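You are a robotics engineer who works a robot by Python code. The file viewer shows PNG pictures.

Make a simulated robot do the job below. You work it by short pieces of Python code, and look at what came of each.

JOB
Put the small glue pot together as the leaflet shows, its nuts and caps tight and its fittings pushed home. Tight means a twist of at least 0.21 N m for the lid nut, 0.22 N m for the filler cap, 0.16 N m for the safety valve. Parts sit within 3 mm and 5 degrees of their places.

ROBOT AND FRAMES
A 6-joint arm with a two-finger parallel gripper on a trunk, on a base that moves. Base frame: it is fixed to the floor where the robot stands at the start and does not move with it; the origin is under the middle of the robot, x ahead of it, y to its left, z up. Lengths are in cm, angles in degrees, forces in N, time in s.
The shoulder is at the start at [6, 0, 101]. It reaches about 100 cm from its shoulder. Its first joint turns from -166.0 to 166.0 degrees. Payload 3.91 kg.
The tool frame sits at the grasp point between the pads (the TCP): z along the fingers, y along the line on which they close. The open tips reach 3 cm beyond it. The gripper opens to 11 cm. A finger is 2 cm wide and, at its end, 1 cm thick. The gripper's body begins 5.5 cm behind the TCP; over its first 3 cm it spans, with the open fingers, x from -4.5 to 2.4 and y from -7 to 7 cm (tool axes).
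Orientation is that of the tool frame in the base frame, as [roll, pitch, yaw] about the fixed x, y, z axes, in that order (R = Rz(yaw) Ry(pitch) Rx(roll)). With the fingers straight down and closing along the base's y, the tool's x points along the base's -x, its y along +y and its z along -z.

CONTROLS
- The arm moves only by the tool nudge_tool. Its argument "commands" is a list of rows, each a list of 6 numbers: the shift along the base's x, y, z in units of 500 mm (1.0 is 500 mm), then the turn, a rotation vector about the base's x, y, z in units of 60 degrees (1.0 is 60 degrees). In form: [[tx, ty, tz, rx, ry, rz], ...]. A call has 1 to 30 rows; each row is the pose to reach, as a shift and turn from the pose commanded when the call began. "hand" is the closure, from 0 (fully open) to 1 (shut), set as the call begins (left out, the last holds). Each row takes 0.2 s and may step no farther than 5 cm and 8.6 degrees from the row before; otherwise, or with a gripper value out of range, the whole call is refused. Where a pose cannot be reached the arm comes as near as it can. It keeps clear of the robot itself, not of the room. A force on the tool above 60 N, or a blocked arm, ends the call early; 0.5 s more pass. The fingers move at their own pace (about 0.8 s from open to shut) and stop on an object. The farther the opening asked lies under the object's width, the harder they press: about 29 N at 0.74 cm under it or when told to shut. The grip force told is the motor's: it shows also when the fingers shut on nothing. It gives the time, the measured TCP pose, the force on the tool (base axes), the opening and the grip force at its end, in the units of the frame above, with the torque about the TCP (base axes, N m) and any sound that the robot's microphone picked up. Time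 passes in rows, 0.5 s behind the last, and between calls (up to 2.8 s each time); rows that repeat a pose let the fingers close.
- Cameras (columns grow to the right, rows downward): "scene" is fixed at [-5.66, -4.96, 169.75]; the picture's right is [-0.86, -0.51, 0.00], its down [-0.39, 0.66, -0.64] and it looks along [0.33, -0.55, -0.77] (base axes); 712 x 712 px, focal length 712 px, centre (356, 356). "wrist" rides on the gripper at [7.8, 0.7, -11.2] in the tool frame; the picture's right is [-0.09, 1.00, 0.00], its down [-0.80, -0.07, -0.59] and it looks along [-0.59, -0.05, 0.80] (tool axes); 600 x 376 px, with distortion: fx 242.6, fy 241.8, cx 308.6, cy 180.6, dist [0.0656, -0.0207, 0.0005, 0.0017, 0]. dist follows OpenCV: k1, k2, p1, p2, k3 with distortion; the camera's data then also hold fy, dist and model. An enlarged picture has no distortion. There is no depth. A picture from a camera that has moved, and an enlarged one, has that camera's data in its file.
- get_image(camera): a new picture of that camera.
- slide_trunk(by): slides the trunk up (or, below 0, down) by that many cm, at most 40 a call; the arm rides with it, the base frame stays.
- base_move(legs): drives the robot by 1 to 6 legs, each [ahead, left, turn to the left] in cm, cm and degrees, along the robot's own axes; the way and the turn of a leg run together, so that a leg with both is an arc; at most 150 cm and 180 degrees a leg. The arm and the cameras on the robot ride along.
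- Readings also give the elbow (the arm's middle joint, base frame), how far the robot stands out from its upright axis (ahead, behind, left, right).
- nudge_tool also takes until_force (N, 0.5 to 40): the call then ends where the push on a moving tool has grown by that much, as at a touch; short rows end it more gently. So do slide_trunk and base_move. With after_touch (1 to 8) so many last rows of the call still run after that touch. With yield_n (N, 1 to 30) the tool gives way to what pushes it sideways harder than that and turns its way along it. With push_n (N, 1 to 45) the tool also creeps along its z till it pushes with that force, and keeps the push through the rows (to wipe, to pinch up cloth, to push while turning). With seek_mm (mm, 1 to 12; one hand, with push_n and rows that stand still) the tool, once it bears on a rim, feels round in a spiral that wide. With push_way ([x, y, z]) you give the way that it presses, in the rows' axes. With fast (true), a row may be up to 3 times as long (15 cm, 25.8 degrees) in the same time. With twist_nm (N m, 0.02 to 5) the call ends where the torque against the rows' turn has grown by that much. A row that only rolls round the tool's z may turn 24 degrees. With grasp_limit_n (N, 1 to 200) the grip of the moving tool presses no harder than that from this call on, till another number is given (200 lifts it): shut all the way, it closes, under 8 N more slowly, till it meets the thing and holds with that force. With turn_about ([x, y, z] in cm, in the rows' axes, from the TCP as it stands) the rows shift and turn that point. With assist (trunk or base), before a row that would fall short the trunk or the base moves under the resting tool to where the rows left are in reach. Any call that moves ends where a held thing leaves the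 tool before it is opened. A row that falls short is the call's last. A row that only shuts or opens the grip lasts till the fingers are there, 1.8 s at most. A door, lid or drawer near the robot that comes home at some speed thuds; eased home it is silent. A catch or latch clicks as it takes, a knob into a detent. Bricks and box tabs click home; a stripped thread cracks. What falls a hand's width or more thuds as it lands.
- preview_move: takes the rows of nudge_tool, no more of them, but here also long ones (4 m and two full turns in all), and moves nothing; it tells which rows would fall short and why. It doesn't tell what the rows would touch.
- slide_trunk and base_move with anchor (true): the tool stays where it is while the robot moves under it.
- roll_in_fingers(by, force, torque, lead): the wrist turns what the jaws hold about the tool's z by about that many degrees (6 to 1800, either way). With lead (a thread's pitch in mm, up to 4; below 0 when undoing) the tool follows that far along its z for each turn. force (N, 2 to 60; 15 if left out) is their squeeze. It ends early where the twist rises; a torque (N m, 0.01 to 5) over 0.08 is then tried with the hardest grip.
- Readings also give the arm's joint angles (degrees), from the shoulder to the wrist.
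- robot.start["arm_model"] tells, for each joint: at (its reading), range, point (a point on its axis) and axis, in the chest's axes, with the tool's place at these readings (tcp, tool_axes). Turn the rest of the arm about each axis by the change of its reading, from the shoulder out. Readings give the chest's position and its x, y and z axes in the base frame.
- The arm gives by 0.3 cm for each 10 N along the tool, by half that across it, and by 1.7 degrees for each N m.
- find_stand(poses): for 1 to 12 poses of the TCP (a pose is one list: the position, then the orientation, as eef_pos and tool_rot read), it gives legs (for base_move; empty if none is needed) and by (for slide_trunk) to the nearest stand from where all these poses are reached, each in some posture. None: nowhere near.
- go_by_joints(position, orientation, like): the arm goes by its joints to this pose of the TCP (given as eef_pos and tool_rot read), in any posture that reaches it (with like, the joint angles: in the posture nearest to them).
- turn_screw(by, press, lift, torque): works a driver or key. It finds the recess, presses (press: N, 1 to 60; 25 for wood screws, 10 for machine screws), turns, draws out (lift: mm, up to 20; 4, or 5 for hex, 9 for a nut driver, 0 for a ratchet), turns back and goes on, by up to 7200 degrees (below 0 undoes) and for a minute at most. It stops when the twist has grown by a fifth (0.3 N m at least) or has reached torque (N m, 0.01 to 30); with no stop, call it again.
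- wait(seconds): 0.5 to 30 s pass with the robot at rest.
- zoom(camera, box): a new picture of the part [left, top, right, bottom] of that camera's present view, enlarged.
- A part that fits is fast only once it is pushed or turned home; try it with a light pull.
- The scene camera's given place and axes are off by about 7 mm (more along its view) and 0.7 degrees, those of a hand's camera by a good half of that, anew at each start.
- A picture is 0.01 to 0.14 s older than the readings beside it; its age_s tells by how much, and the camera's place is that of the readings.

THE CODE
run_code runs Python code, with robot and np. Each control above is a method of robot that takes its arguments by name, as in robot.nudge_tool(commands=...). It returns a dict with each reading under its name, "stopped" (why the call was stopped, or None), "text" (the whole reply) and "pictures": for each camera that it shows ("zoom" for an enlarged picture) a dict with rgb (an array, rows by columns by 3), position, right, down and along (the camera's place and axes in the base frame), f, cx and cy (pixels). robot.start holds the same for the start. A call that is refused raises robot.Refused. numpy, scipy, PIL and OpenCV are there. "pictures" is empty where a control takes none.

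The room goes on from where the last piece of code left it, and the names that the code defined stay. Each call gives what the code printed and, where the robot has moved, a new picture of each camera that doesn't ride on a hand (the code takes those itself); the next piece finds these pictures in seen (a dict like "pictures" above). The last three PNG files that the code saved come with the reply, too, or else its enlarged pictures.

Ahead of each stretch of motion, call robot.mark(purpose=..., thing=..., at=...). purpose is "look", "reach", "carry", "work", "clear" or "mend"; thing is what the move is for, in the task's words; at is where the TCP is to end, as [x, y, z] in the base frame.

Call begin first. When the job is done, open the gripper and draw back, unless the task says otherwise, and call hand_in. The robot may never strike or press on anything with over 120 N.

Request:
begin()

```text
The code runs in /workdir/runs/start0.
time: 0.0
eef_pos: [36.77, -24.02, 115.55]
tool_rot: [-180.0, 0.0, -180.0]
ft_force: [0.0, -0.7, 0.6]
moment: [0.01, -0.04, 0.01]
gripper_width: 11.0
grasp_force: 0.1
joint angles: [28.4, 10.5, 0.0, 84.4, 0.0, 85.1, -28.4]
elbow: [8.4, -1.57, 144.16]
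trunk travel left (down, up): [-42.5, 11.5]
robot x, y, heading: [0.25, 0.06, 0.1]
stands out: [44.3, 28.0, 28.0, 31.0]
chest position: [0.06, -0.1, 100.99]
chest axes: [[1.0, 0.0, -0.0003], [0.0, 1.0, 0.0006], [0.0003, -0.0006, 1.0]]
at 0 s; pictures: scene
```

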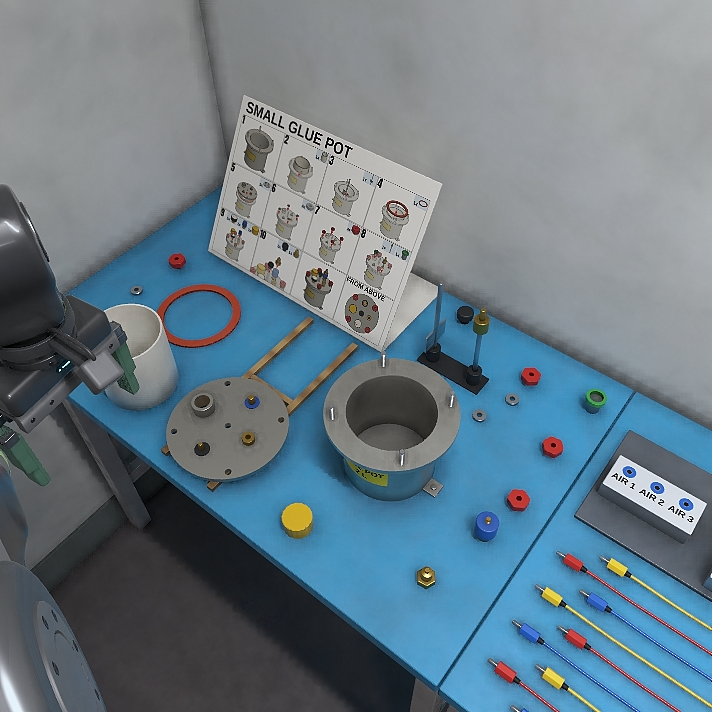

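```python
import PIL.Image as I
print({k:v for k,v in robot.start.items() if k not in('pictures','text')})
def save(p,n):
    I.fromarray(p['rgb']).save(n)
r=robot.zoom(camera='scene',box=[200,85,450,355]); save(r['pictures']['zoom'],'a.png')
print(r['text']); print({k:v for k,v in r['pictures']['zoom'].items() if k!='rgb'}, r['pictures']['zoom']['rgb'].shape)
r=robot.get_image(camera='wrist'); save(r['pictures']['wrist'],'b.png')
print({k:v for k,v in r['pictures']['wrist'].items() if k!='rgb'})
```

```text
{'stopped': None, 'time': 0.0, 'eef_pos': [36.77, -24.02, 115.55], 'tool_rot': [-180.0, 0.0, -180.0], 'ft_force': [0.0, -0.7, 0.6], 'moment': [0.01, -0.04, 0.01], 'gripper_width': 11.0, 'grasp_force': 0.1, 'joint angles': [28.4, 10.5, 0.0, 84.4, 0.0, 85.1, -28.4], 'elbow': [8.4, -1.57, 144.16], 'trunk travel left (down, up)': [-42.5, 11.5], 'robot x, y, heading': [0.25, 0.06, 0.1], 'stands out': [44.3, 28.0, 28.0, 31.0], 'chest position': [0.06, -0.1, 100.99], 'chest axes': [[1.0, 0.0, -0.0003], [0.0, 1.0, 0.0006], [0.0003, -0.0006, 1.0]], 'arm_model': {'at': [28.37, 10.52, 0.0, 84.4, 0.0, 85.09, -28.37], 'range': [[-164.0, 164.0], [-84.0, 118.0], [0.0, 0.0], [2.0, 152.0], [-164.0, 164.0], [-115.0, 115.0], [-172.0, 172.0]], 'point': [[5.98, 0.05, -17.99], [5.97, 0.06, 0.01], [8.04, -1.06, 12.7], [8.54, -1.31, 43.21], [18.26, -6.57, 37.24], [36.63, -23.89, 35.16], [36.63, -23.89, 28.16]], 'axis': [[0.0003, -0.0006, -1.0], [0.4752, 0.8799, -0.0004], [0.0, 0.0, 0.0], [0.4752, 0.8799, -0.0004], [0.8767, -0.4735, -0.0851], [0.4752, 0.8799, -0.0004], [0.0002, -0.0006, -1.0]], 'slides': [False, False, False, False, False, False, False], 'tcp': [36.63, -23.9, 14.66], 'tool_axes': [[-1.0, 0.0, -0.0002], [0.0, 1.0, -0.0006], [0.0002, -0.0006, -1.0]]}}
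2.64 times; it has an f, cx and cy of its own
{'position': array([ -5.66,  -4.96, 169.75]), 'right': array([-0.8602, -0.5099,  0.    ]), 'down': array([-0.3919,  0.6611, -0.6399]), 'along': array([ 0.3263, -0.5504, -0.7685]), 'f': 1876.5, 'cx': 437.7, 'cy': 714.6, 'age_s': 0.103} (712, 712, 3)
{'position': array([ 28.8 , -23.5 , 126.79]), 'right': array([ 0.0876,  0.9961, -0.001 ]), 'down': array([ 0.8013, -0.0699,  0.5941]), 'along': array([ 0.5919, -0.0529, -0.8044]), 'f': 242.6, 'cx': 308.6, 'cy': 180.6, 'fy': 241.8, 'dist': array([ 0.0656, -0.0207,  0.0005,  0.0017,  0.    ]), 'model': 'radial', 'age_s': 0.103}
at 0 s; pictures: a.png, b.png
```

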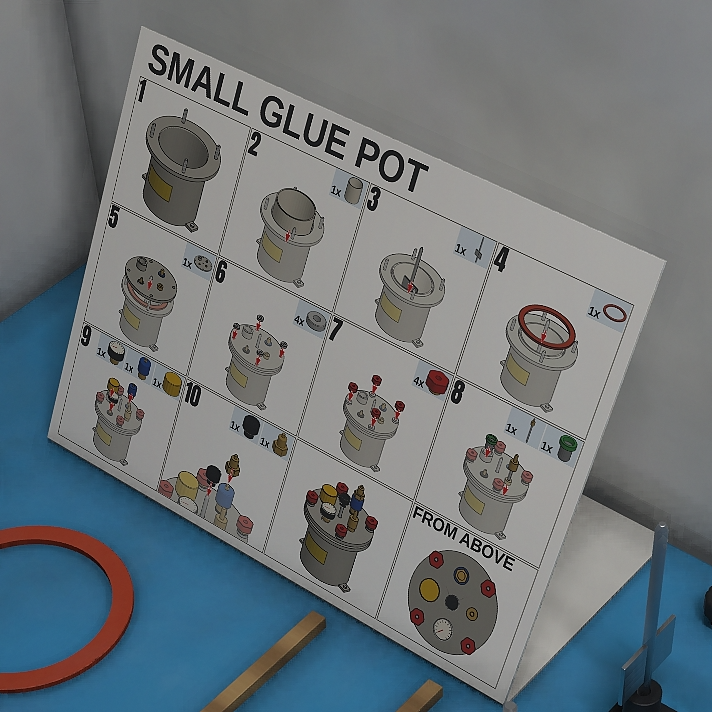

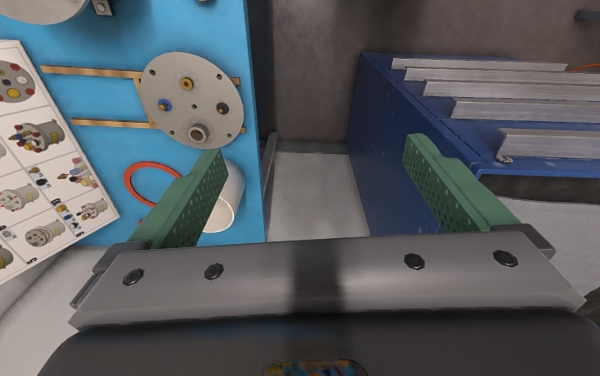

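```python
def Z(box,n,cam='scene'):
    r=robot.zoom(camera=cam,box=box); p=r['pictures']['zoom']; save(p,n); return p
Z([230,110,340,220],'a.png');Z([320,150,430,260],'b.png');Z([210,160,320,270],'c.png')
```

```text
at 0 s; pictures: a.png, b.png, c.png
```

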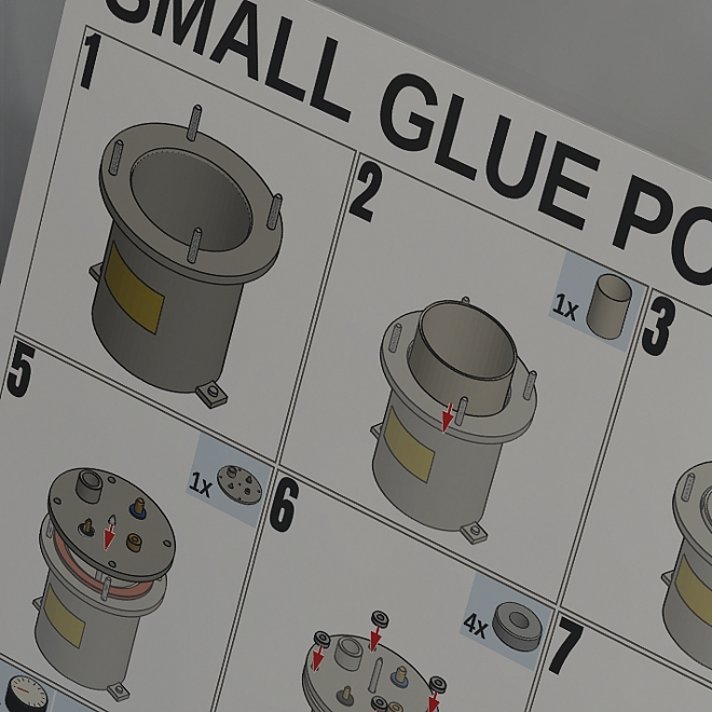

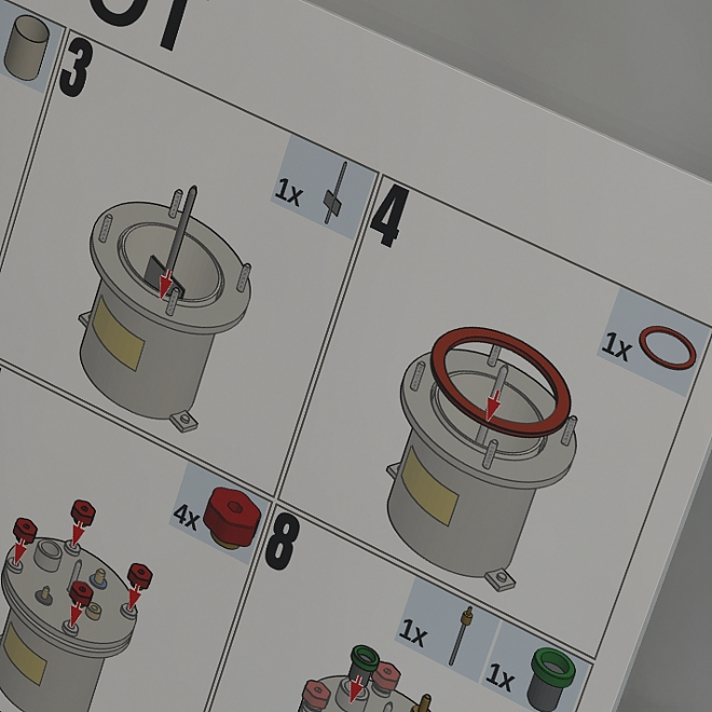

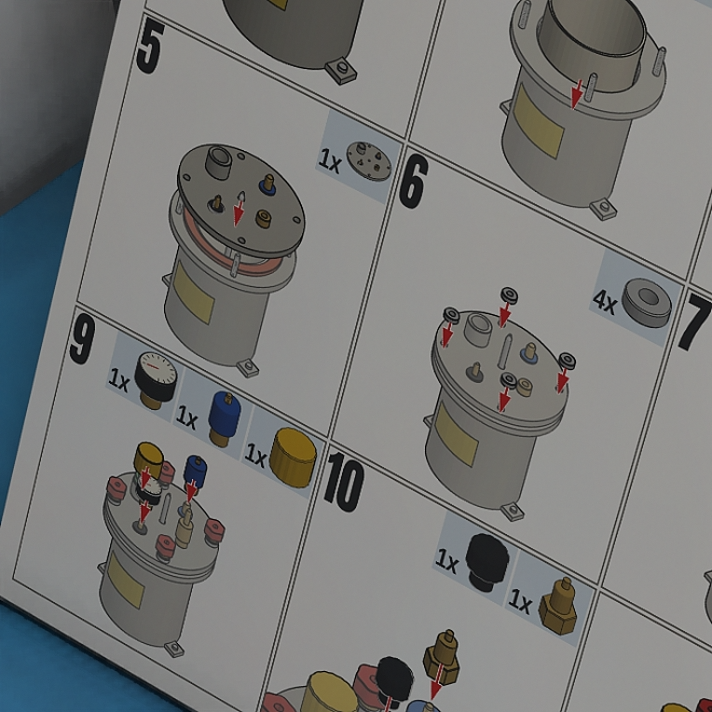

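```python
Z([305,200,415,310],'a.png');Z([210,205,300,295],'b.png');Z([290,245,400,355],'c.png')
```

```text
at 0 s; pictures: a.png, b.png, c.png
```

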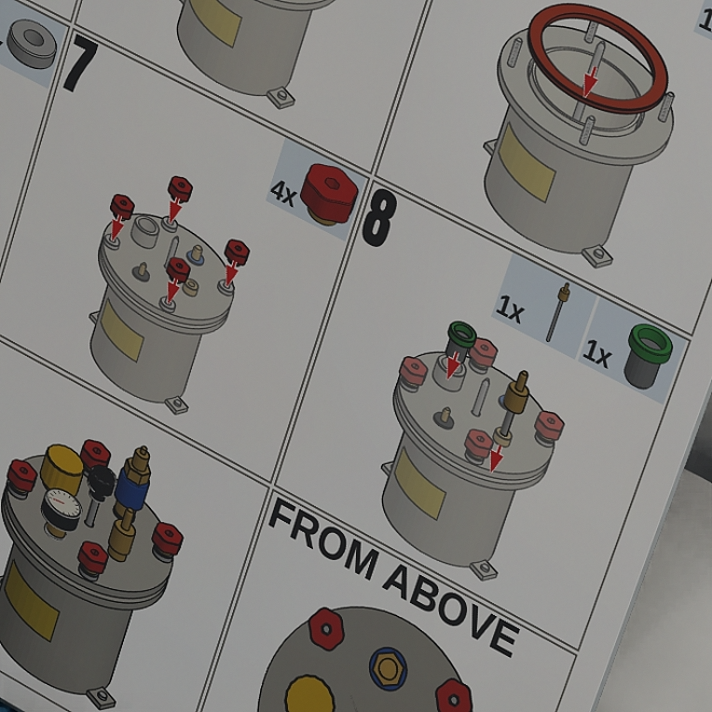

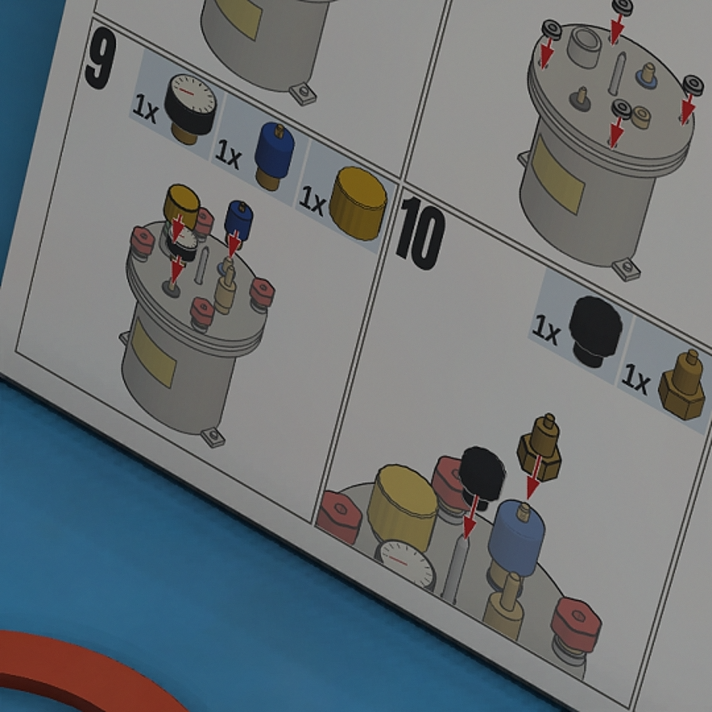

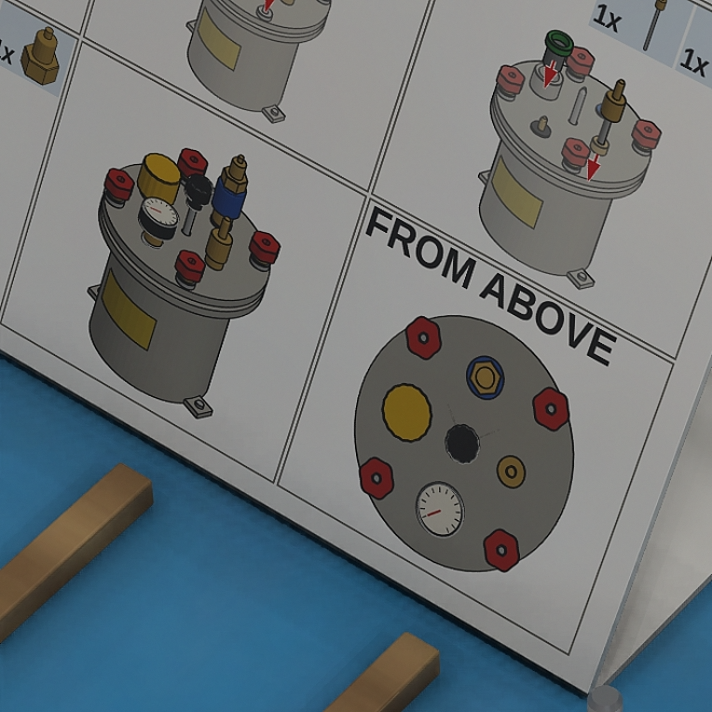

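```python
Z([90,230,330,470],'a.png');Z([400,260,630,490],'b.png');Z([270,340,550,620],'c.png')
```

```text
at 0 s; pictures: a.png, b.png, c.png
```

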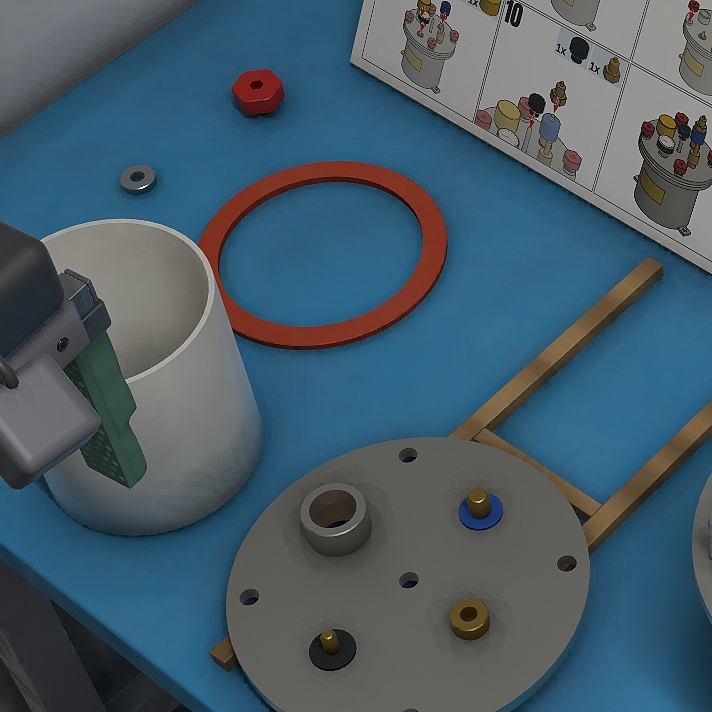

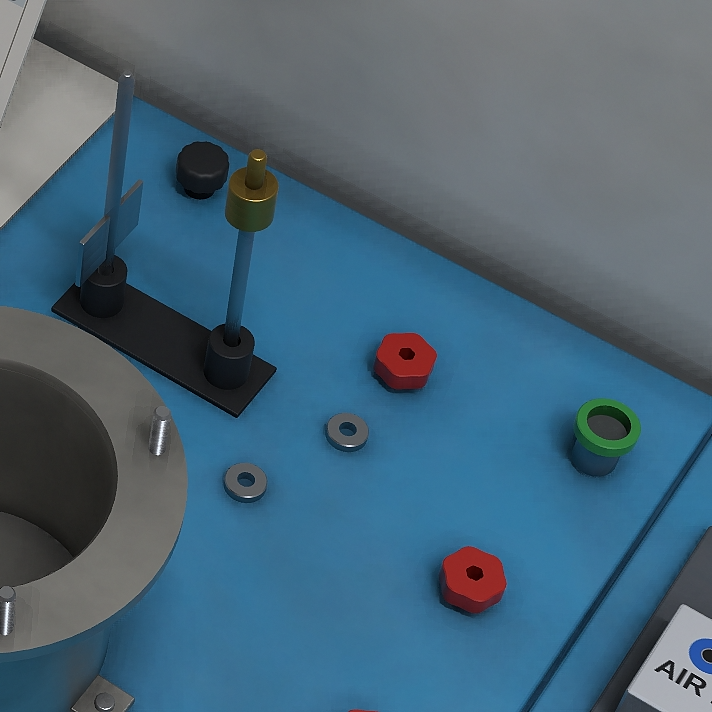

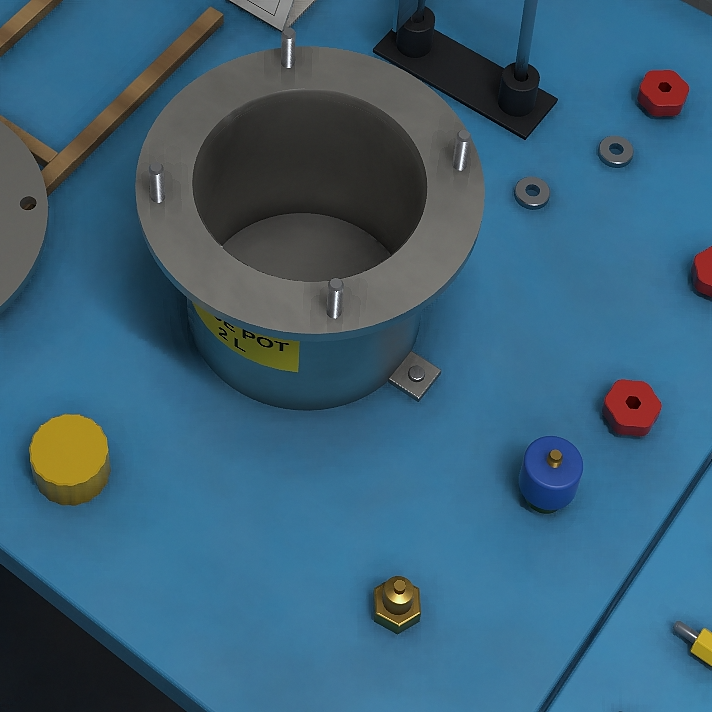

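```python
import cv2
from scipy.spatial.transform import Rotation as Rot
def ray(p,u,v):
    if 'dist' in p:
        K=np.array([[p['f'],0,p['cx']],[0,p.get('fy',p['f']),p['cy']],[0,0,1]])
        x,y=cv2.undistortPoints(np.array([[[u,v]]],float),K,np.array(p['dist'])).ravel()
    else:
        x,y=(u-p['cx'])/p['f'],(v-p['cy'])/p['f']
    d=x*np.array(p['right'])+y*np.array(p['down'])+np.array(p['along'])
    return np.array(p['position'],float),d/np.linalg.norm(d)
def onz(p,u,v,z):
    o,d=ray(p,u,v); return o+d*(z-o[2])/d[2]
def tri(obs):
    A=np.zeros((3,3));b=np.zeros(3);R=[]
    for p,u,v in obs:
        o,d=ray(p,u,v);M=np.eye(3)-np.outer(d,d);A+=M;b+=M@o;R.append((o,M))
    X=np.linalg.solve(A,b)
    return X,[float(np.linalg.norm(M@(X-o))) for o,M in R]
def proj(p,X):
    X=np.atleast_2d(X)-np.array(p['position'])
    x=X@np.array(p['right']);y=X@np.array(p['down']);z=X@np.array(p['along'])
    x=x/z;y=y/z
    if 'dist' in p:
        k1,k2,p1,p2,k3=p['dist'];r2=x*x+y*y;s=1+k1*r2+k2*r2*r2
        x,y=x*s+2*p1*x*y+p2*(r2+2*x*x),y*s+p1*(r2+2*y*y)+2*p2*x*y
    return np.stack([p['f']*x+p['cx'],p.get('fy',p['f'])*y+p['cy']],1)
np.set_printoptions(precision=2,suppress=True,linewidth=150)
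S0=robot.get_image(camera='scene')['pictures']['scene']
W0=robot.get_image(camera='wrist')['pictures']['wrist']
wa=Z([0,0,270,170],'a.png','wrist');wb=Z([60,130,280,260],'b.png','wrist');Z([50,230,200,380],'c.png')
print(wa['rgb'].shape)
```

```text
(377, 600, 3)
at 0 s; pictures: a.png, b.png, c.png
```

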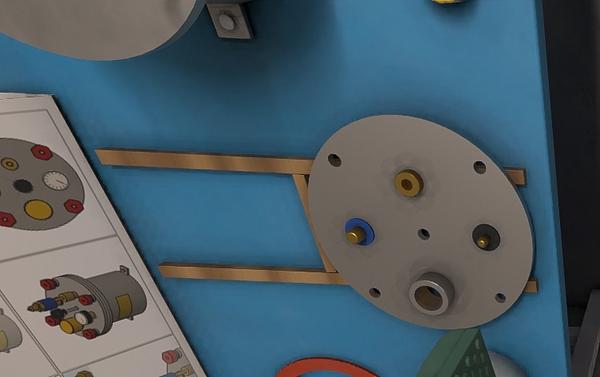

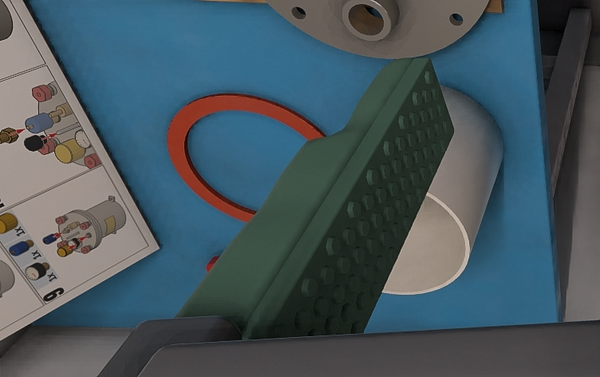

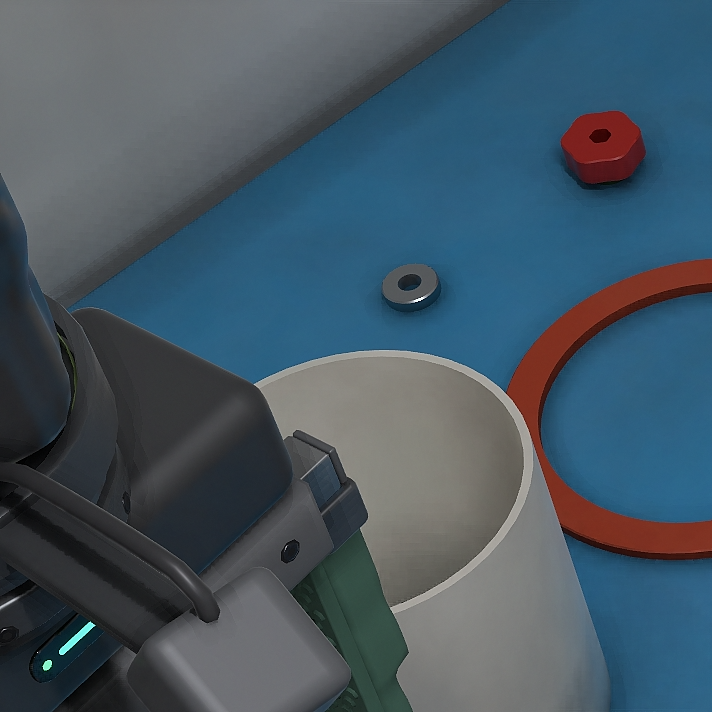

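```python
zl=Z([150,360,310,520],'a.png')
def lz(u,v): return (90+u*240/712,230+v*240/712)
prs={'c':(lz(408,580),(424,234)),'h--':(lz(567,563),(335,160)),'h+-':(lz(408,455),(375,292)),'h++':(lz(249,597),(500,298)),'h-+':((228,471.5),(480,167)),
'railtip':(lz(655,264),(160,268))}
for k,(a,b) in prs.items(): print(k,tri([(S0,*a),(wa,*b)]))
print('foot',tri([(S0,270+416*280/712,340+374*280/712),(wa,226,22)]))
```

```text
c (array([ 45.62, -50.41,  73.53]), [0.1344454777047585, 0.13444547770476217])
h-- (array([ 37.94, -54.88,  75.31]), [0.10023574795137648, 0.1002357479513717])
h+- (array([ 51.32, -57.87,  73.  ]), [0.09530921978825936, 0.09530921978827696])
h++ (array([ 54.67, -46.51,  69.81]), [0.26889411633224264, 0.26889411633224103])
h-+ (array([ 39.6 , -42.68,  75.14]), [0.3635466301365567, 0.36354663013656097])
railtip (array([ 45.6 , -75.44,  76.21]), [0.20579722142685636, 0.20579722142685034])
foot (array([ 24.01, -91.29,  20.09]), [4.591320976974536, 4.591320976974539])
at 0 s; pictures: a.png
```

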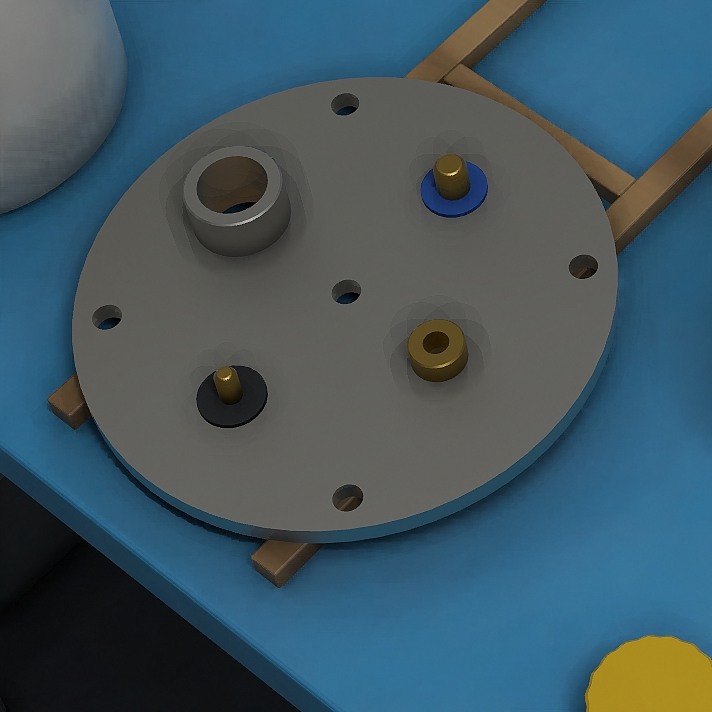

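```python
pts={'potbase':(393,462,0),'liner':(143,377,0),'gasket':(199,316,0),'lid':(227,426,2),'nutA':(177,261,1.5),'washA':(136,290,0),'washB':(479,415,0),'washC':(512,399,0),'nutB':(531,375,1.5),'nutC':(553,446,1.5),'nutD':(518,499,1.5),'strainer':(594,406,0),'knob':(465,312,2),'stir':(433,357,0),'dip':(474,380,0),'cap':(297,517,2),'reg':(486,535,0),'valve':(426,579,0),'tabcorner':(63,293,0),'edge':(440,690,0),'back':(635,392,0),'leafL':(208,250,0),'leafR':(383,350,0),'back2':(218,185,0)}
for k,(u,v,h) in pts.items(): print(k,onz(S0,u,v,73+h))
print(robot.start['text'] if 'text' in robot.start else '')
save(W0,'a.png'); Z([300,0,600,190],'b.png','wrist')
```

```text
potbase [ 19.34 -58.55  73.  ]
liner [ 64.65 -51.44  73.  ]
gasket [ 65.41 -67.7   73.  ]
lid [ 44.9  -49.74  75.  ]
nutA [ 77.31 -76.13  74.5 ]
washA [ 80.1  -66.91  73.  ]
washB [ 11.43 -73.7   73.  ]
washC [  8.01 -79.54  73.  ]
nutB [  6.99 -84.76  74.5 ]
nutC [ -1.33 -73.13  74.5 ]
nutD [ -0.17 -61.62  74.5 ]
strainer [ -4.34 -85.18  73.  ]
knob [ 22.78 -91.97  75.  ]
stir [ 23.6  -80.99  73.  ]
dip [ 15.21 -79.98  73.  ]
cap [ 26.39 -42.16  75.  ]
reg [  1.69 -54.64  73.  ]
valve [  6.21 -44.24  73.  ]
tabcorner [ 91.54 -59.19  73.  ]
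edge [ -1.97 -32.14  73.  ]
back [ -9.38 -91.56  73.  ]
leafL [ 75.34 -82.98  73.  ]
leafR [ 31.99 -77.9   73.  ]
back2 [  86.77 -101.03   73.  ]
time: 0.0
eef_pos: [36.77, -24.02, 115.55]
tool_rot: [-180.0, 0.0, -180.0]
ft_force: [0.0, -0.7, 0.6]
moment: [0.01, -0.04, 0.01]
gripper_width: 11.0
grasp_force: 0.1
joint angles: [28.4, 10.5, 0.0, 84.4, 0.0, 85.1, -28.4]
elbow: [8.4, -1.57, 144.16]
trunk travel left (down, up): [-42.5, 11.5]
robot x, y, heading: [0.25, 0.06, 0.1]
stands out: [44.3, 28.0, 28.0, 31.0]
chest position: [0.06, -0.1, 100.99]
chest axes: [[1.0, 0.0, -0.0003], [0.0, 1.0, 0.0006], [0.0003, -0.0006, 1.0]]
at 0 s; pictures: a.png, b.png
```

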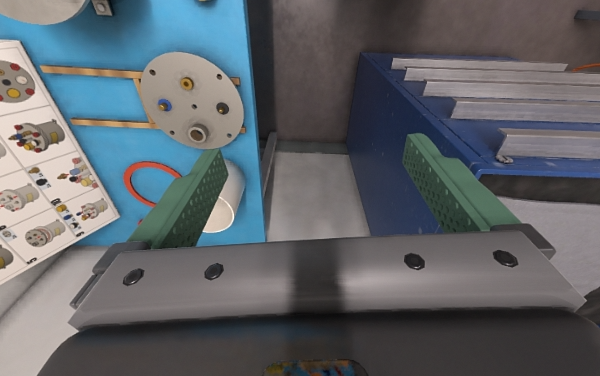

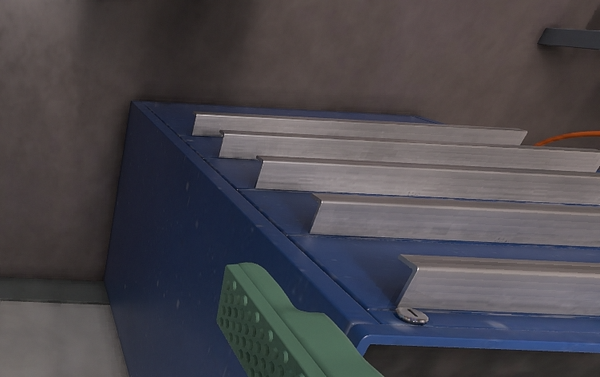

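```python
for uv in [(440,690),(300,581),(200,505),(100,428),(75,408),(635,392),(470,302),(218,185),(63,293)]: print(uv,onz(S0,*uv,73))
for uv in [(247,5),(255,120),(263,200),(266,240),(80,246),(200,246)]: print('w',uv,onz(W0,*uv,73))
def fs(P):
    r=robot.find_stand(poses=P); print(r['text'])
allp=[[77,-76,75],[80,-67,75],[65,-51,100],[45,-50,76],[23,-92,75],[-4,-85,75],[7,-85,75],[19,-58,112],[6,-44,75],[26,-42,75],[23.6,-81,100]]
fs([p+[180,0,90] for p in allp])
fs([p+[180,0,90] for p in allp[:4]+allp[7:8]+allp[10:]])
fs([p+[180,0,90] for p in allp[3:]])
fs([p+[180,0,90] for p in allp[4:5]])
```

```text
(440, 690) [ -1.97 -32.14  73.  ]
(300, 581) [ 21.26 -34.98  73.  ]
(200, 505) [ 40.74 -37.14  73.  ]
(100, 428) [ 63.56 -39.8   73.  ]
(75, 408) [ 69.98 -40.65  73.  ]
(635, 392) [ -9.38 -91.56  73.  ]
(470, 302) [ 23.67 -96.65  73.  ]
(218, 185) [  86.77 -101.03   73.  ]
(63, 293) [ 91.54 -59.19  73.  ]
w (247, 5) [ 28.99 -34.5   73.  ]
w (255, 120) [ 49.87 -37.87  73.  ]
w (263, 200) [ 74.27 -40.94  73.  ]
w (266, 240) [ 91.83 -43.42  73.  ]
w (80, 246) [  88.51 -104.35   73.  ]
w (200, 246) [ 92.67 -66.1   73.  ]
legs: None
by: None
legs: None
by: None
legs: None
by: None
legs: [[37.5, -30.0, 0.0], [0.0, 0.0, -60.0]]
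by: 10.0
at 0 s; pictures: scene
```

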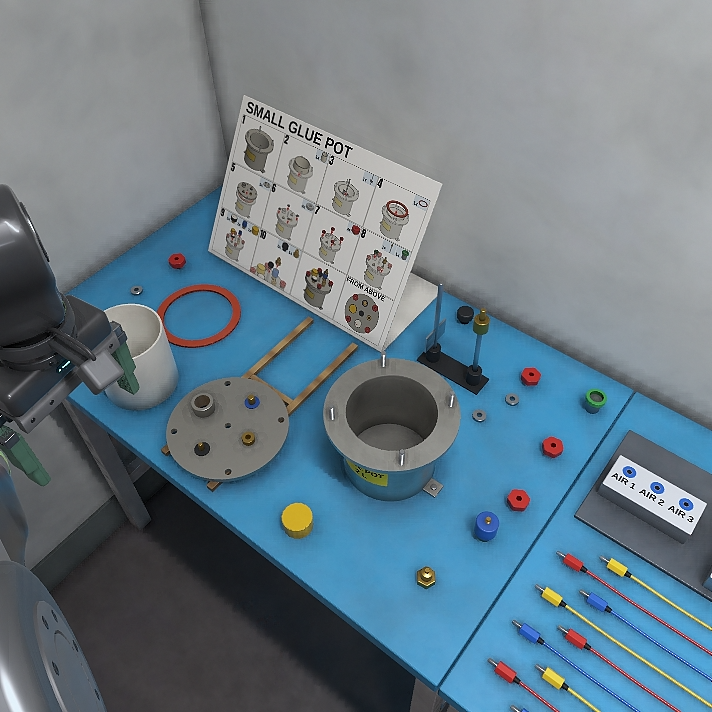

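```python
AM=robot.start['arm_model']
JP=np.array(AM['point']);JA=np.array(AM['axis']);J0=np.array(AM['at']);JR=np.array(AM['range'])
def fk(q,allp=False):
    R=np.eye(3);t=np.zeros(3);P=[]
    for i in range(7):
        P.append(R@JP[i]+t)
        if i==2: continue
        a=JA[i]/np.linalg.norm(JA[i]);Ri=Rot.from_rotvec(a*np.radians(q[i]-J0[i])).as_matrix()
        t=t+R@(JP[i]-Ri@JP[i]);R=R@Ri
    p=R@np.array(AM['tcp'])+t;Rt=R@np.array(AM['tool_axes']).T
    return (p,Rt,np.array(P)) if allp else (p,Rt)
from scipy.optimize import least_squares
IDX=[0,1,3,4,5,6]
def ik(p,R,base=(0,0,0),cz=101,q0=None):
    Rb=Rot.from_euler('z',base[2],degrees=True).as_matrix()
    pl=Rb.T@(np.array(p)-np.array([base[0],base[1],cz]));Rl=Rb.T@R
    if q0 is None:
        q0=J0.copy();q0[0]=-np.degrees(np.arctan2(pl[1],pl[0]-6));q0[1]=40;q0[3]=80;q0[5]=60
        yaw=np.degrees(np.arctan2(-Rl[1,0],-Rl[0,0]));q0[6]=np.clip((-yaw-q0[0]+180)%360-180,-170,170)
    def f(x):
        q=np.zeros(7);q[IDX]=x;a,b=fk(q);return np.r_[a-pl,20*Rot.from_matrix(b@Rl.T).as_rotvec()]
    s=least_squares(f,np.clip(np.array(q0)[IDX],JR[IDX,0]+.1,JR[IDX,1]-.1),bounds=(JR[IDX,0],JR[IDX,1]))
    q=np.zeros(7);q[IDX]=s.x
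    return q,np.linalg.norm(s.fun)
def RD(h,tilt=0):
    # fingers down; h = heading (deg) to which the hand camera looks (tool -x); tilt>0: fingertips lean toward that heading
    return Rot.from_euler('z',h,degrees=True).as_matrix()@Rot.from_euler('y',-tilt,degrees=True).as_matrix()@np.diag([-1.,1,-1])
for r_ in (20,25,30,70,74,76,78,80,82,84):
    print(r_,*ik([6+r_,0,74.5],RD(0)),'| tilt15',*ik([6+r_,0,74.5],RD(0,15)))
for p in allp: print(p,end=' ');r=robot.find_stand(poses=[p+[180,0,90]]);print(r['legs'],r['by'])
```

```text
20 [ -4.84  52.8    0.   127.21  74.52   0.04 -69.68] 1.6233496043700187e-13 | tilt15 [-25.75  69.93   0.   144.84   8.56 -48.66  19.32] 2.8370804245679316e-10
25 [-14.2   52.78   0.   127.12  18.19   0.13  -3.99] 7.465585054250986e-13 | tilt15 [-18.87  59.42   0.   136.73   9.36 -30.7   10.22] 6.452641052481148e-12
30 [-12.43  52.22   0.   122.34   0.42   5.46  12.01] 3.673913786850718e-11 | tilt15 [-14.81  54.8    0.   128.39  12.18 -18.08   2.74] 3.424590005057882e-11
70 [-5.3  75.67  0.   42.71  0.04 61.64  5.28] 4.159136332567585e-13 | tilt15 [-5.73 70.47  0.   57.35 -2.38 37.29  7.44] 4.689333376996317e-12
74 [-5.01 81.5   0.   29.07  0.04 69.45  5.  ] 3.3595170982389884e-13 | tilt15 [-5.4  74.77  0.   46.65 -1.96 43.68  6.64] 3.347918094183558e-14
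76 [-4.88 85.27  0.   20.44  0.04 74.32  4.87] 2.297353445509646e-13 | tilt15 [-5.24 77.27  0.   40.62 -1.8  47.2   6.29] 1.7926639987164795e-12
78 [-4.75 90.37  0.    8.93  0.04 80.72  4.75] 1.506795374084709e-12 | tilt15 [-5.1  80.1   0.   33.92 -1.65 51.07  5.97] 2.3239571022584396e-14
80 [-4.71 93.46  0.    2.   -0.11 82.9   4.72] 0.8161261794874631 | tilt15 [-4.96 83.41  0.   26.21 -1.51 55.47  5.66] 2.432578222779565e-11
82 [-4.71 93.47  0.    2.   -0.37 80.05  4.76] 2.214456300049073 | tilt15 [-4.83 87.54  0.   16.74 -1.39 60.8   5.36] 2.076823656332486e-10
84 [-4.72 93.51  0.    2.   -0.63 77.19  4.82] 3.6182344039464787 | tilt15 [-4.71 93.72  0.    2.82 -1.27 68.53  5.02] 7.466129103614989e-10
[77, -76, 75] [[37.5, -30.0, 0.0], [0.0, 0.0, -60.0]] 10.0
[80, -67, 75] [[37.5, -30.0, 0.0], [0.0, 0.0, -60.0]] 10.0
[65, -51, 100] [[15.0, 0.0, 0.0]] 10.0
[45, -50, 76] [] 0.0
[23, -92, 75] [[37.5, -30.0, 0.0], [0.0, 0.0, -60.0]] 10.0
[-4, -85, 75] [[-30.0, -15.0, 0.0], [0.0, 0.0, -15.0]] 10.0
[7, -85, 75] [[37.5, -30.0, 0.0], [0.0, 0.0, -60.0]] 10.0
[19, -58, 112] [] 10.0
[6, -44, 75] [] 0.0
[26, -42, 75] [] 0.0
[23.6, -81, 100] [[37.5, -30.0, 0.0], [0.0, 0.0, -60.0]] 10.0
at 0 s; pictures: scene
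```

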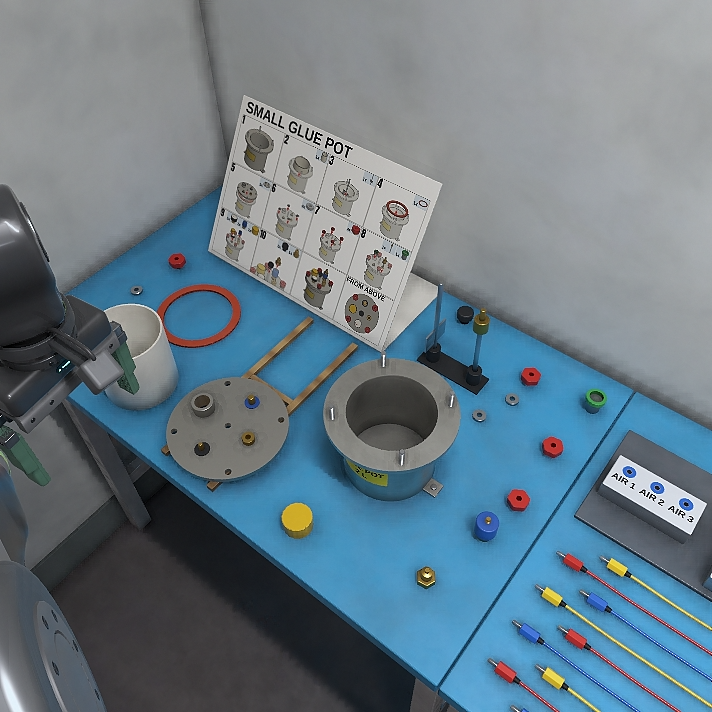

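```python
for n,uv in [('cab floor far',(348,152)),('wall floor',(280,150)),('wall floor2',(320,152)),('leg',(270,135))]: print(n,onz(W0,*uv,0))
for z in (60,80,90,100): print(z,onz(W0,361,53,z),onz(W0,392,60,z),onz(W0,500,130,z),onz(W0,480,175,z))
print('leg foot',onz(S0,143,528,0),'wall base',onz(S0,100,575,0),onz(S0,440,712,65))
for p in ([130,0,100],[150,0,100],[170,0,100],[40,-120,100],[40,-140,100],[0,-110,100],[50,110,110],[0,120,100],[-120,0,100],[23,-80,75],[23,-86,75],[30,-75,75],[65,-68,75],[65,-51,85]):
    r=robot.find_stand(poses=[p+[180,0,90]]);print(p,r['legs'],r['by'])
Z([0,380,330,712],'a.png')
```

```text
cab floor far [102.96  -6.6    0.  ]
wall floor [ 98.05 -46.77   0.  ]
wall floor2 [101.47 -23.2    0.  ]
leg [ 87.95 -50.89   0.  ]
60 [ 40.52 -11.85  60.  ] [42.82 -4.23 60.  ] [64.62 28.42 60.  ] [80.51 28.07 60.  ]
80 [ 37.01 -15.34  80.  ] [ 38.62 -10.    80.  ] [53.89 12.88 80.  ] [65.03 12.63 80.  ]
90 [ 35.26 -17.08  90.  ] [ 36.52 -12.88  90.  ] [48.53  5.1  90.  ] [57.28  4.91 90.  ]
100 [ 33.5  -18.83 100.  ] [ 34.42 -15.77 100.  ] [ 43.17  -2.67 100.  ] [ 49.54  -2.81 100.  ]
leg foot [ 84.27 -48.72   0.  ] wall base [ 84.92 -33.71   0.  ] [ -2.9  -31.89  65.  ]
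[130, 0, 100] None None
[150, 0, 100] None None
[170, 0, 100] None None
[40, -120, 100] None None
[40, -140, 100] None None
[0, -110, 100] None None
[50, 110, 110] [[22.5, 60.0, 0.0]] 0.0
[0, 120, 100] [[0.0, 60.0, 0.0]] 0.0
[-120, 0, 100] [[-82.5, 22.5, 0.0]] 0.0
[23, -80, 75] [[37.5, -30.0, 0.0], [0.0, 0.0, -60.0]] 10.0
[23, -86, 75] [[37.5, -30.0, 0.0], [0.0, 0.0, -60.0]] 10.0
[30, -75, 75] [[37.5, -30.0, 0.0], [0.0, 0.0, -60.0]] 10.0
[65, -68, 75] [[37.5, -30.0, 0.0], [0.0, 0.0, -60.0]] 10.0
[65, -51, 85] [[15.0, 0.0, 0.0]] 0.0
at 0 s; pictures: scene, a.png
```

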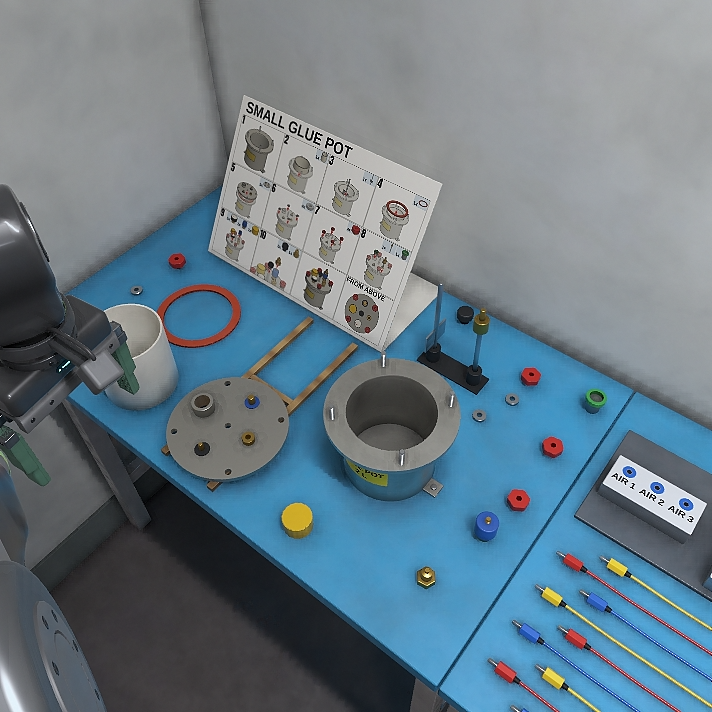

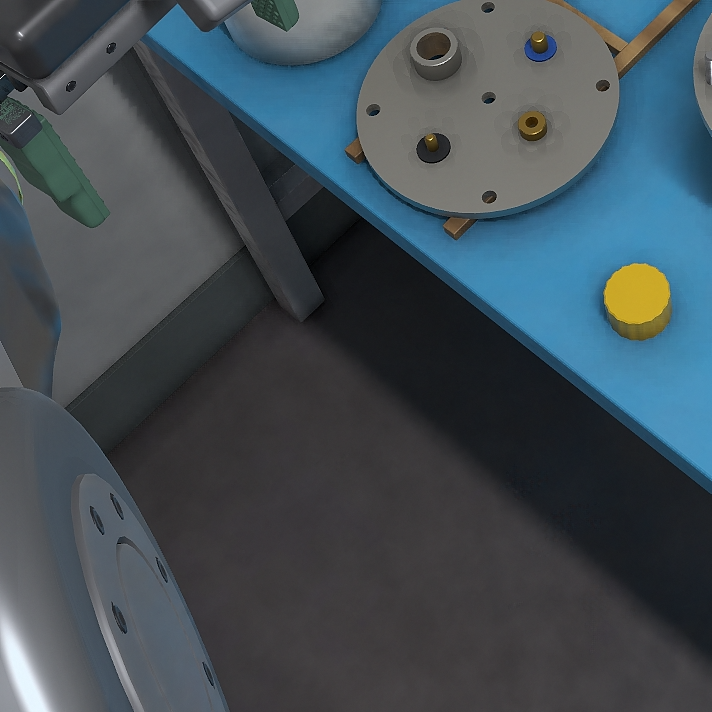

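```python
za=Z([370,620,490,712],'a.png');zb=Z([340,30,460,130],'b.png','wrist');zc=Z([230,100,310,240],'c.png','wrist')
print(za['rgb'].shape,zb['rgb'].shape,zc['rgb'].shape)
```

```text
(712, 712, 3) (377, 600, 3) (377, 600, 3)
at 0 s; pictures: a.png, b.png, c.png
```

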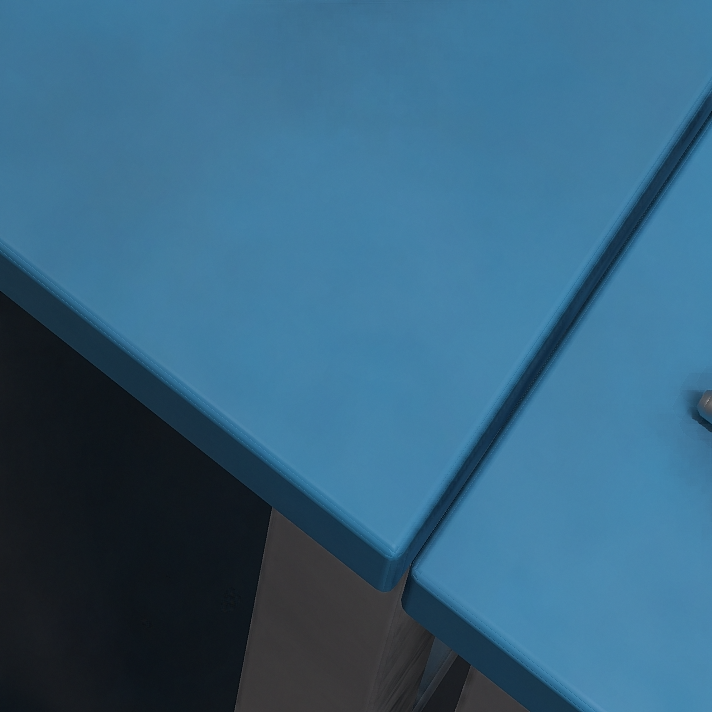

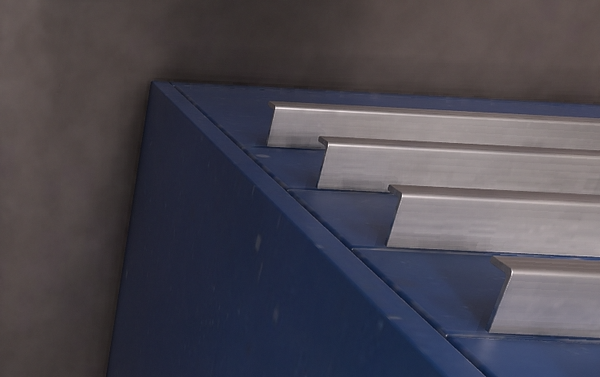

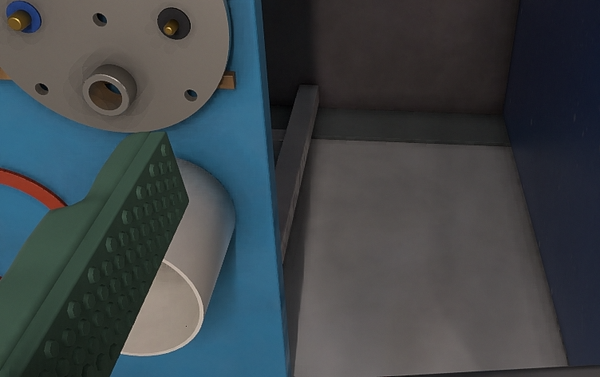

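```python
c0=onz(zb,152,81,0);c1=onz(zb,600,104,0);c2=onz(zb,108,376,0);print(c0,c1,c2)
fd=(c1-c0);fd/=np.linalg.norm(fd);nrm=np.array([-fd[1],fd[0],0]);print(fd,nrm)
def onplane(p,u,v,P0,n):
    o,d=ray(p,u,v);return o+d*((P0-o)@n)/(d@n)
for (a,b) in [((268,147),(274,102)),((317,189),(326,139)),((386,247),(401,188)),((489,333),(511,262))]:
    A=onplane(zb,*a,c0,nrm);B=onz(zb,*b,A[2]);print(A,B)
print('table corner',onz(za,393,555,73))
for z in (70,66,62,58): print(z,onz(za,272,507,z),onz(za,235,712,z),onz(za,405,580,z))
print(onz(zc,318,86,0),onz(zc,300,85,0),onz(zc,505,114,0),onz(zc,320,108,0))
print(onz(S0,140,529,0),onz(S0,150,520,0),onz(S0,128,519,0))
```

```text
[50.6 -1.8  0. ] [58.03 53.59  0.  ] [89.29 -6.88  0.  ]
[0.13 0.99 0.  ] [-0.99  0.13  0.  ]
[51.3   3.38 33.8 ] [47.48  3.51 33.8 ]
[51.31  3.44 48.42] [47.57  3.61 48.42]
[51.33  3.58 63.11] [47.5   3.85 63.11]
[51.35  3.77 77.97] [47.44  3.95 77.97]
table corner [ -1.32 -32.38  73.  ]
70 [  1.59 -32.75  70.  ] [  0.33 -28.61  70.  ] [ -1.64 -32.89  70.  ]
66 [  1.89 -33.86  66.  ] [  0.58 -29.55  66.  ] [ -1.48 -34.02  66.  ]
62 [  2.18 -34.98  62.  ] [  0.82 -30.5   62.  ] [ -1.32 -35.14  62.  ]
58 [  2.47 -36.09  58.  ] [  1.06 -31.45  58.  ] [ -1.16 -36.26  58.  ]
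[ 86.56 -46.74  -0.  ] [ 86.01 -50.47   0.  ] [96.56 -7.59  0.  ] [ 91.66 -47.16   0.  ]
[ 84.74 -48.11   0.  ] [ 84.22 -51.37   0.  ] [ 89.34 -48.66   0.  ]
at 0 s; pictures: none, as the robot has not moved
```

```python
LOG=[]
def st(r,full=False):
    global cur
    cur=r
    if full: print(r['text'])
    else: print('t',r['time'],'pos',r['eef_pos'],'rot',r['tool_rot'],'F',r['ft_force'],'M',r['moment'],'w',r['gripper_width'],'g',r['grasp_force'],'stop',r['stopped'])
    return r
robot.mark(purpose='reach',thing='stand at the bench, liner',at=[36,-45,115.5])
r=st(robot.base_move(legs=[[17.5,-1.5,-30]]),True)
S1=robot.get_image(camera='scene')['pictures']['scene'];W1=robot.get_image(camera='wrist')['pictures']['wrist']
print({k:v for k,v in S1.items() if k!='rgb'})
save(W1,'a.png')
```

```text
time: 2.0
eef_pos: [35.79, -45.15, 115.56]
tool_rot: [179.9, 0.0, 149.8]
ft_force: [0.3, -0.2, 0.1]
moment: [0.0, 0.0, -0.02]
gripper_width: 11.0
grasp_force: 0.0
joint angles: [28.4, 10.5, 0.0, 84.5, 0.0, 85.1, -28.4]
elbow: [23.02, -11.51, 144.35]
trunk travel left (down, up): [-42.5, 11.5]
robot x, y, heading: [16.35, -5.69, -30.4]
stands out: [44.2, 28.0, 28.0, 31.0]
chest position: [16.12, -5.91, 100.96]
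chest axes: [[0.8643, -0.5029, 0.0001], [0.5029, 0.8643, 0.0005], [-0.0003, -0.0004, 1.0]]
{'position': array([ -5.66,  -4.96, 169.75]), 'right': array([-0.86, -0.51,  0.  ]), 'down': array([-0.39,  0.66, -0.64]), 'along': array([ 0.33, -0.55, -0.77]), 'f': 711.6, 'cx': 356.0, 'cy': 356.0, 'age_s': 0.093}
at 2 s; pictures: scene, a.png
```

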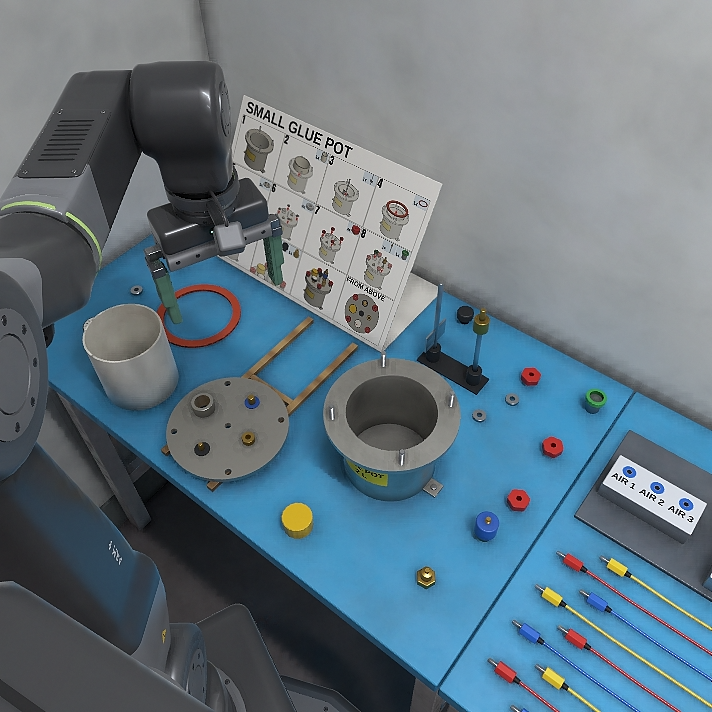

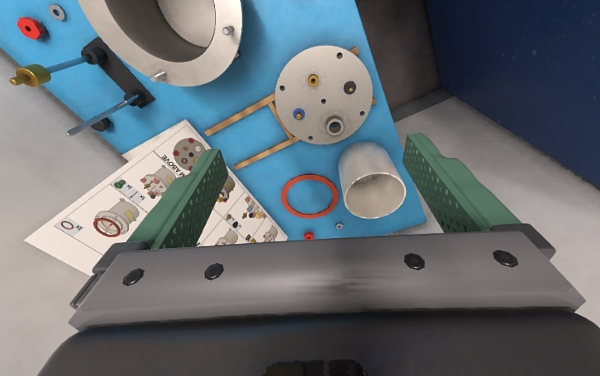

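```python
Z([40,260,190,410],'a.png');Z([120,500,440,712],'b.png');w1b=Z([270,130,450,245],'c.png','wrist')
```

```text
at 2 s; pictures: a.png, b.png, c.png
```

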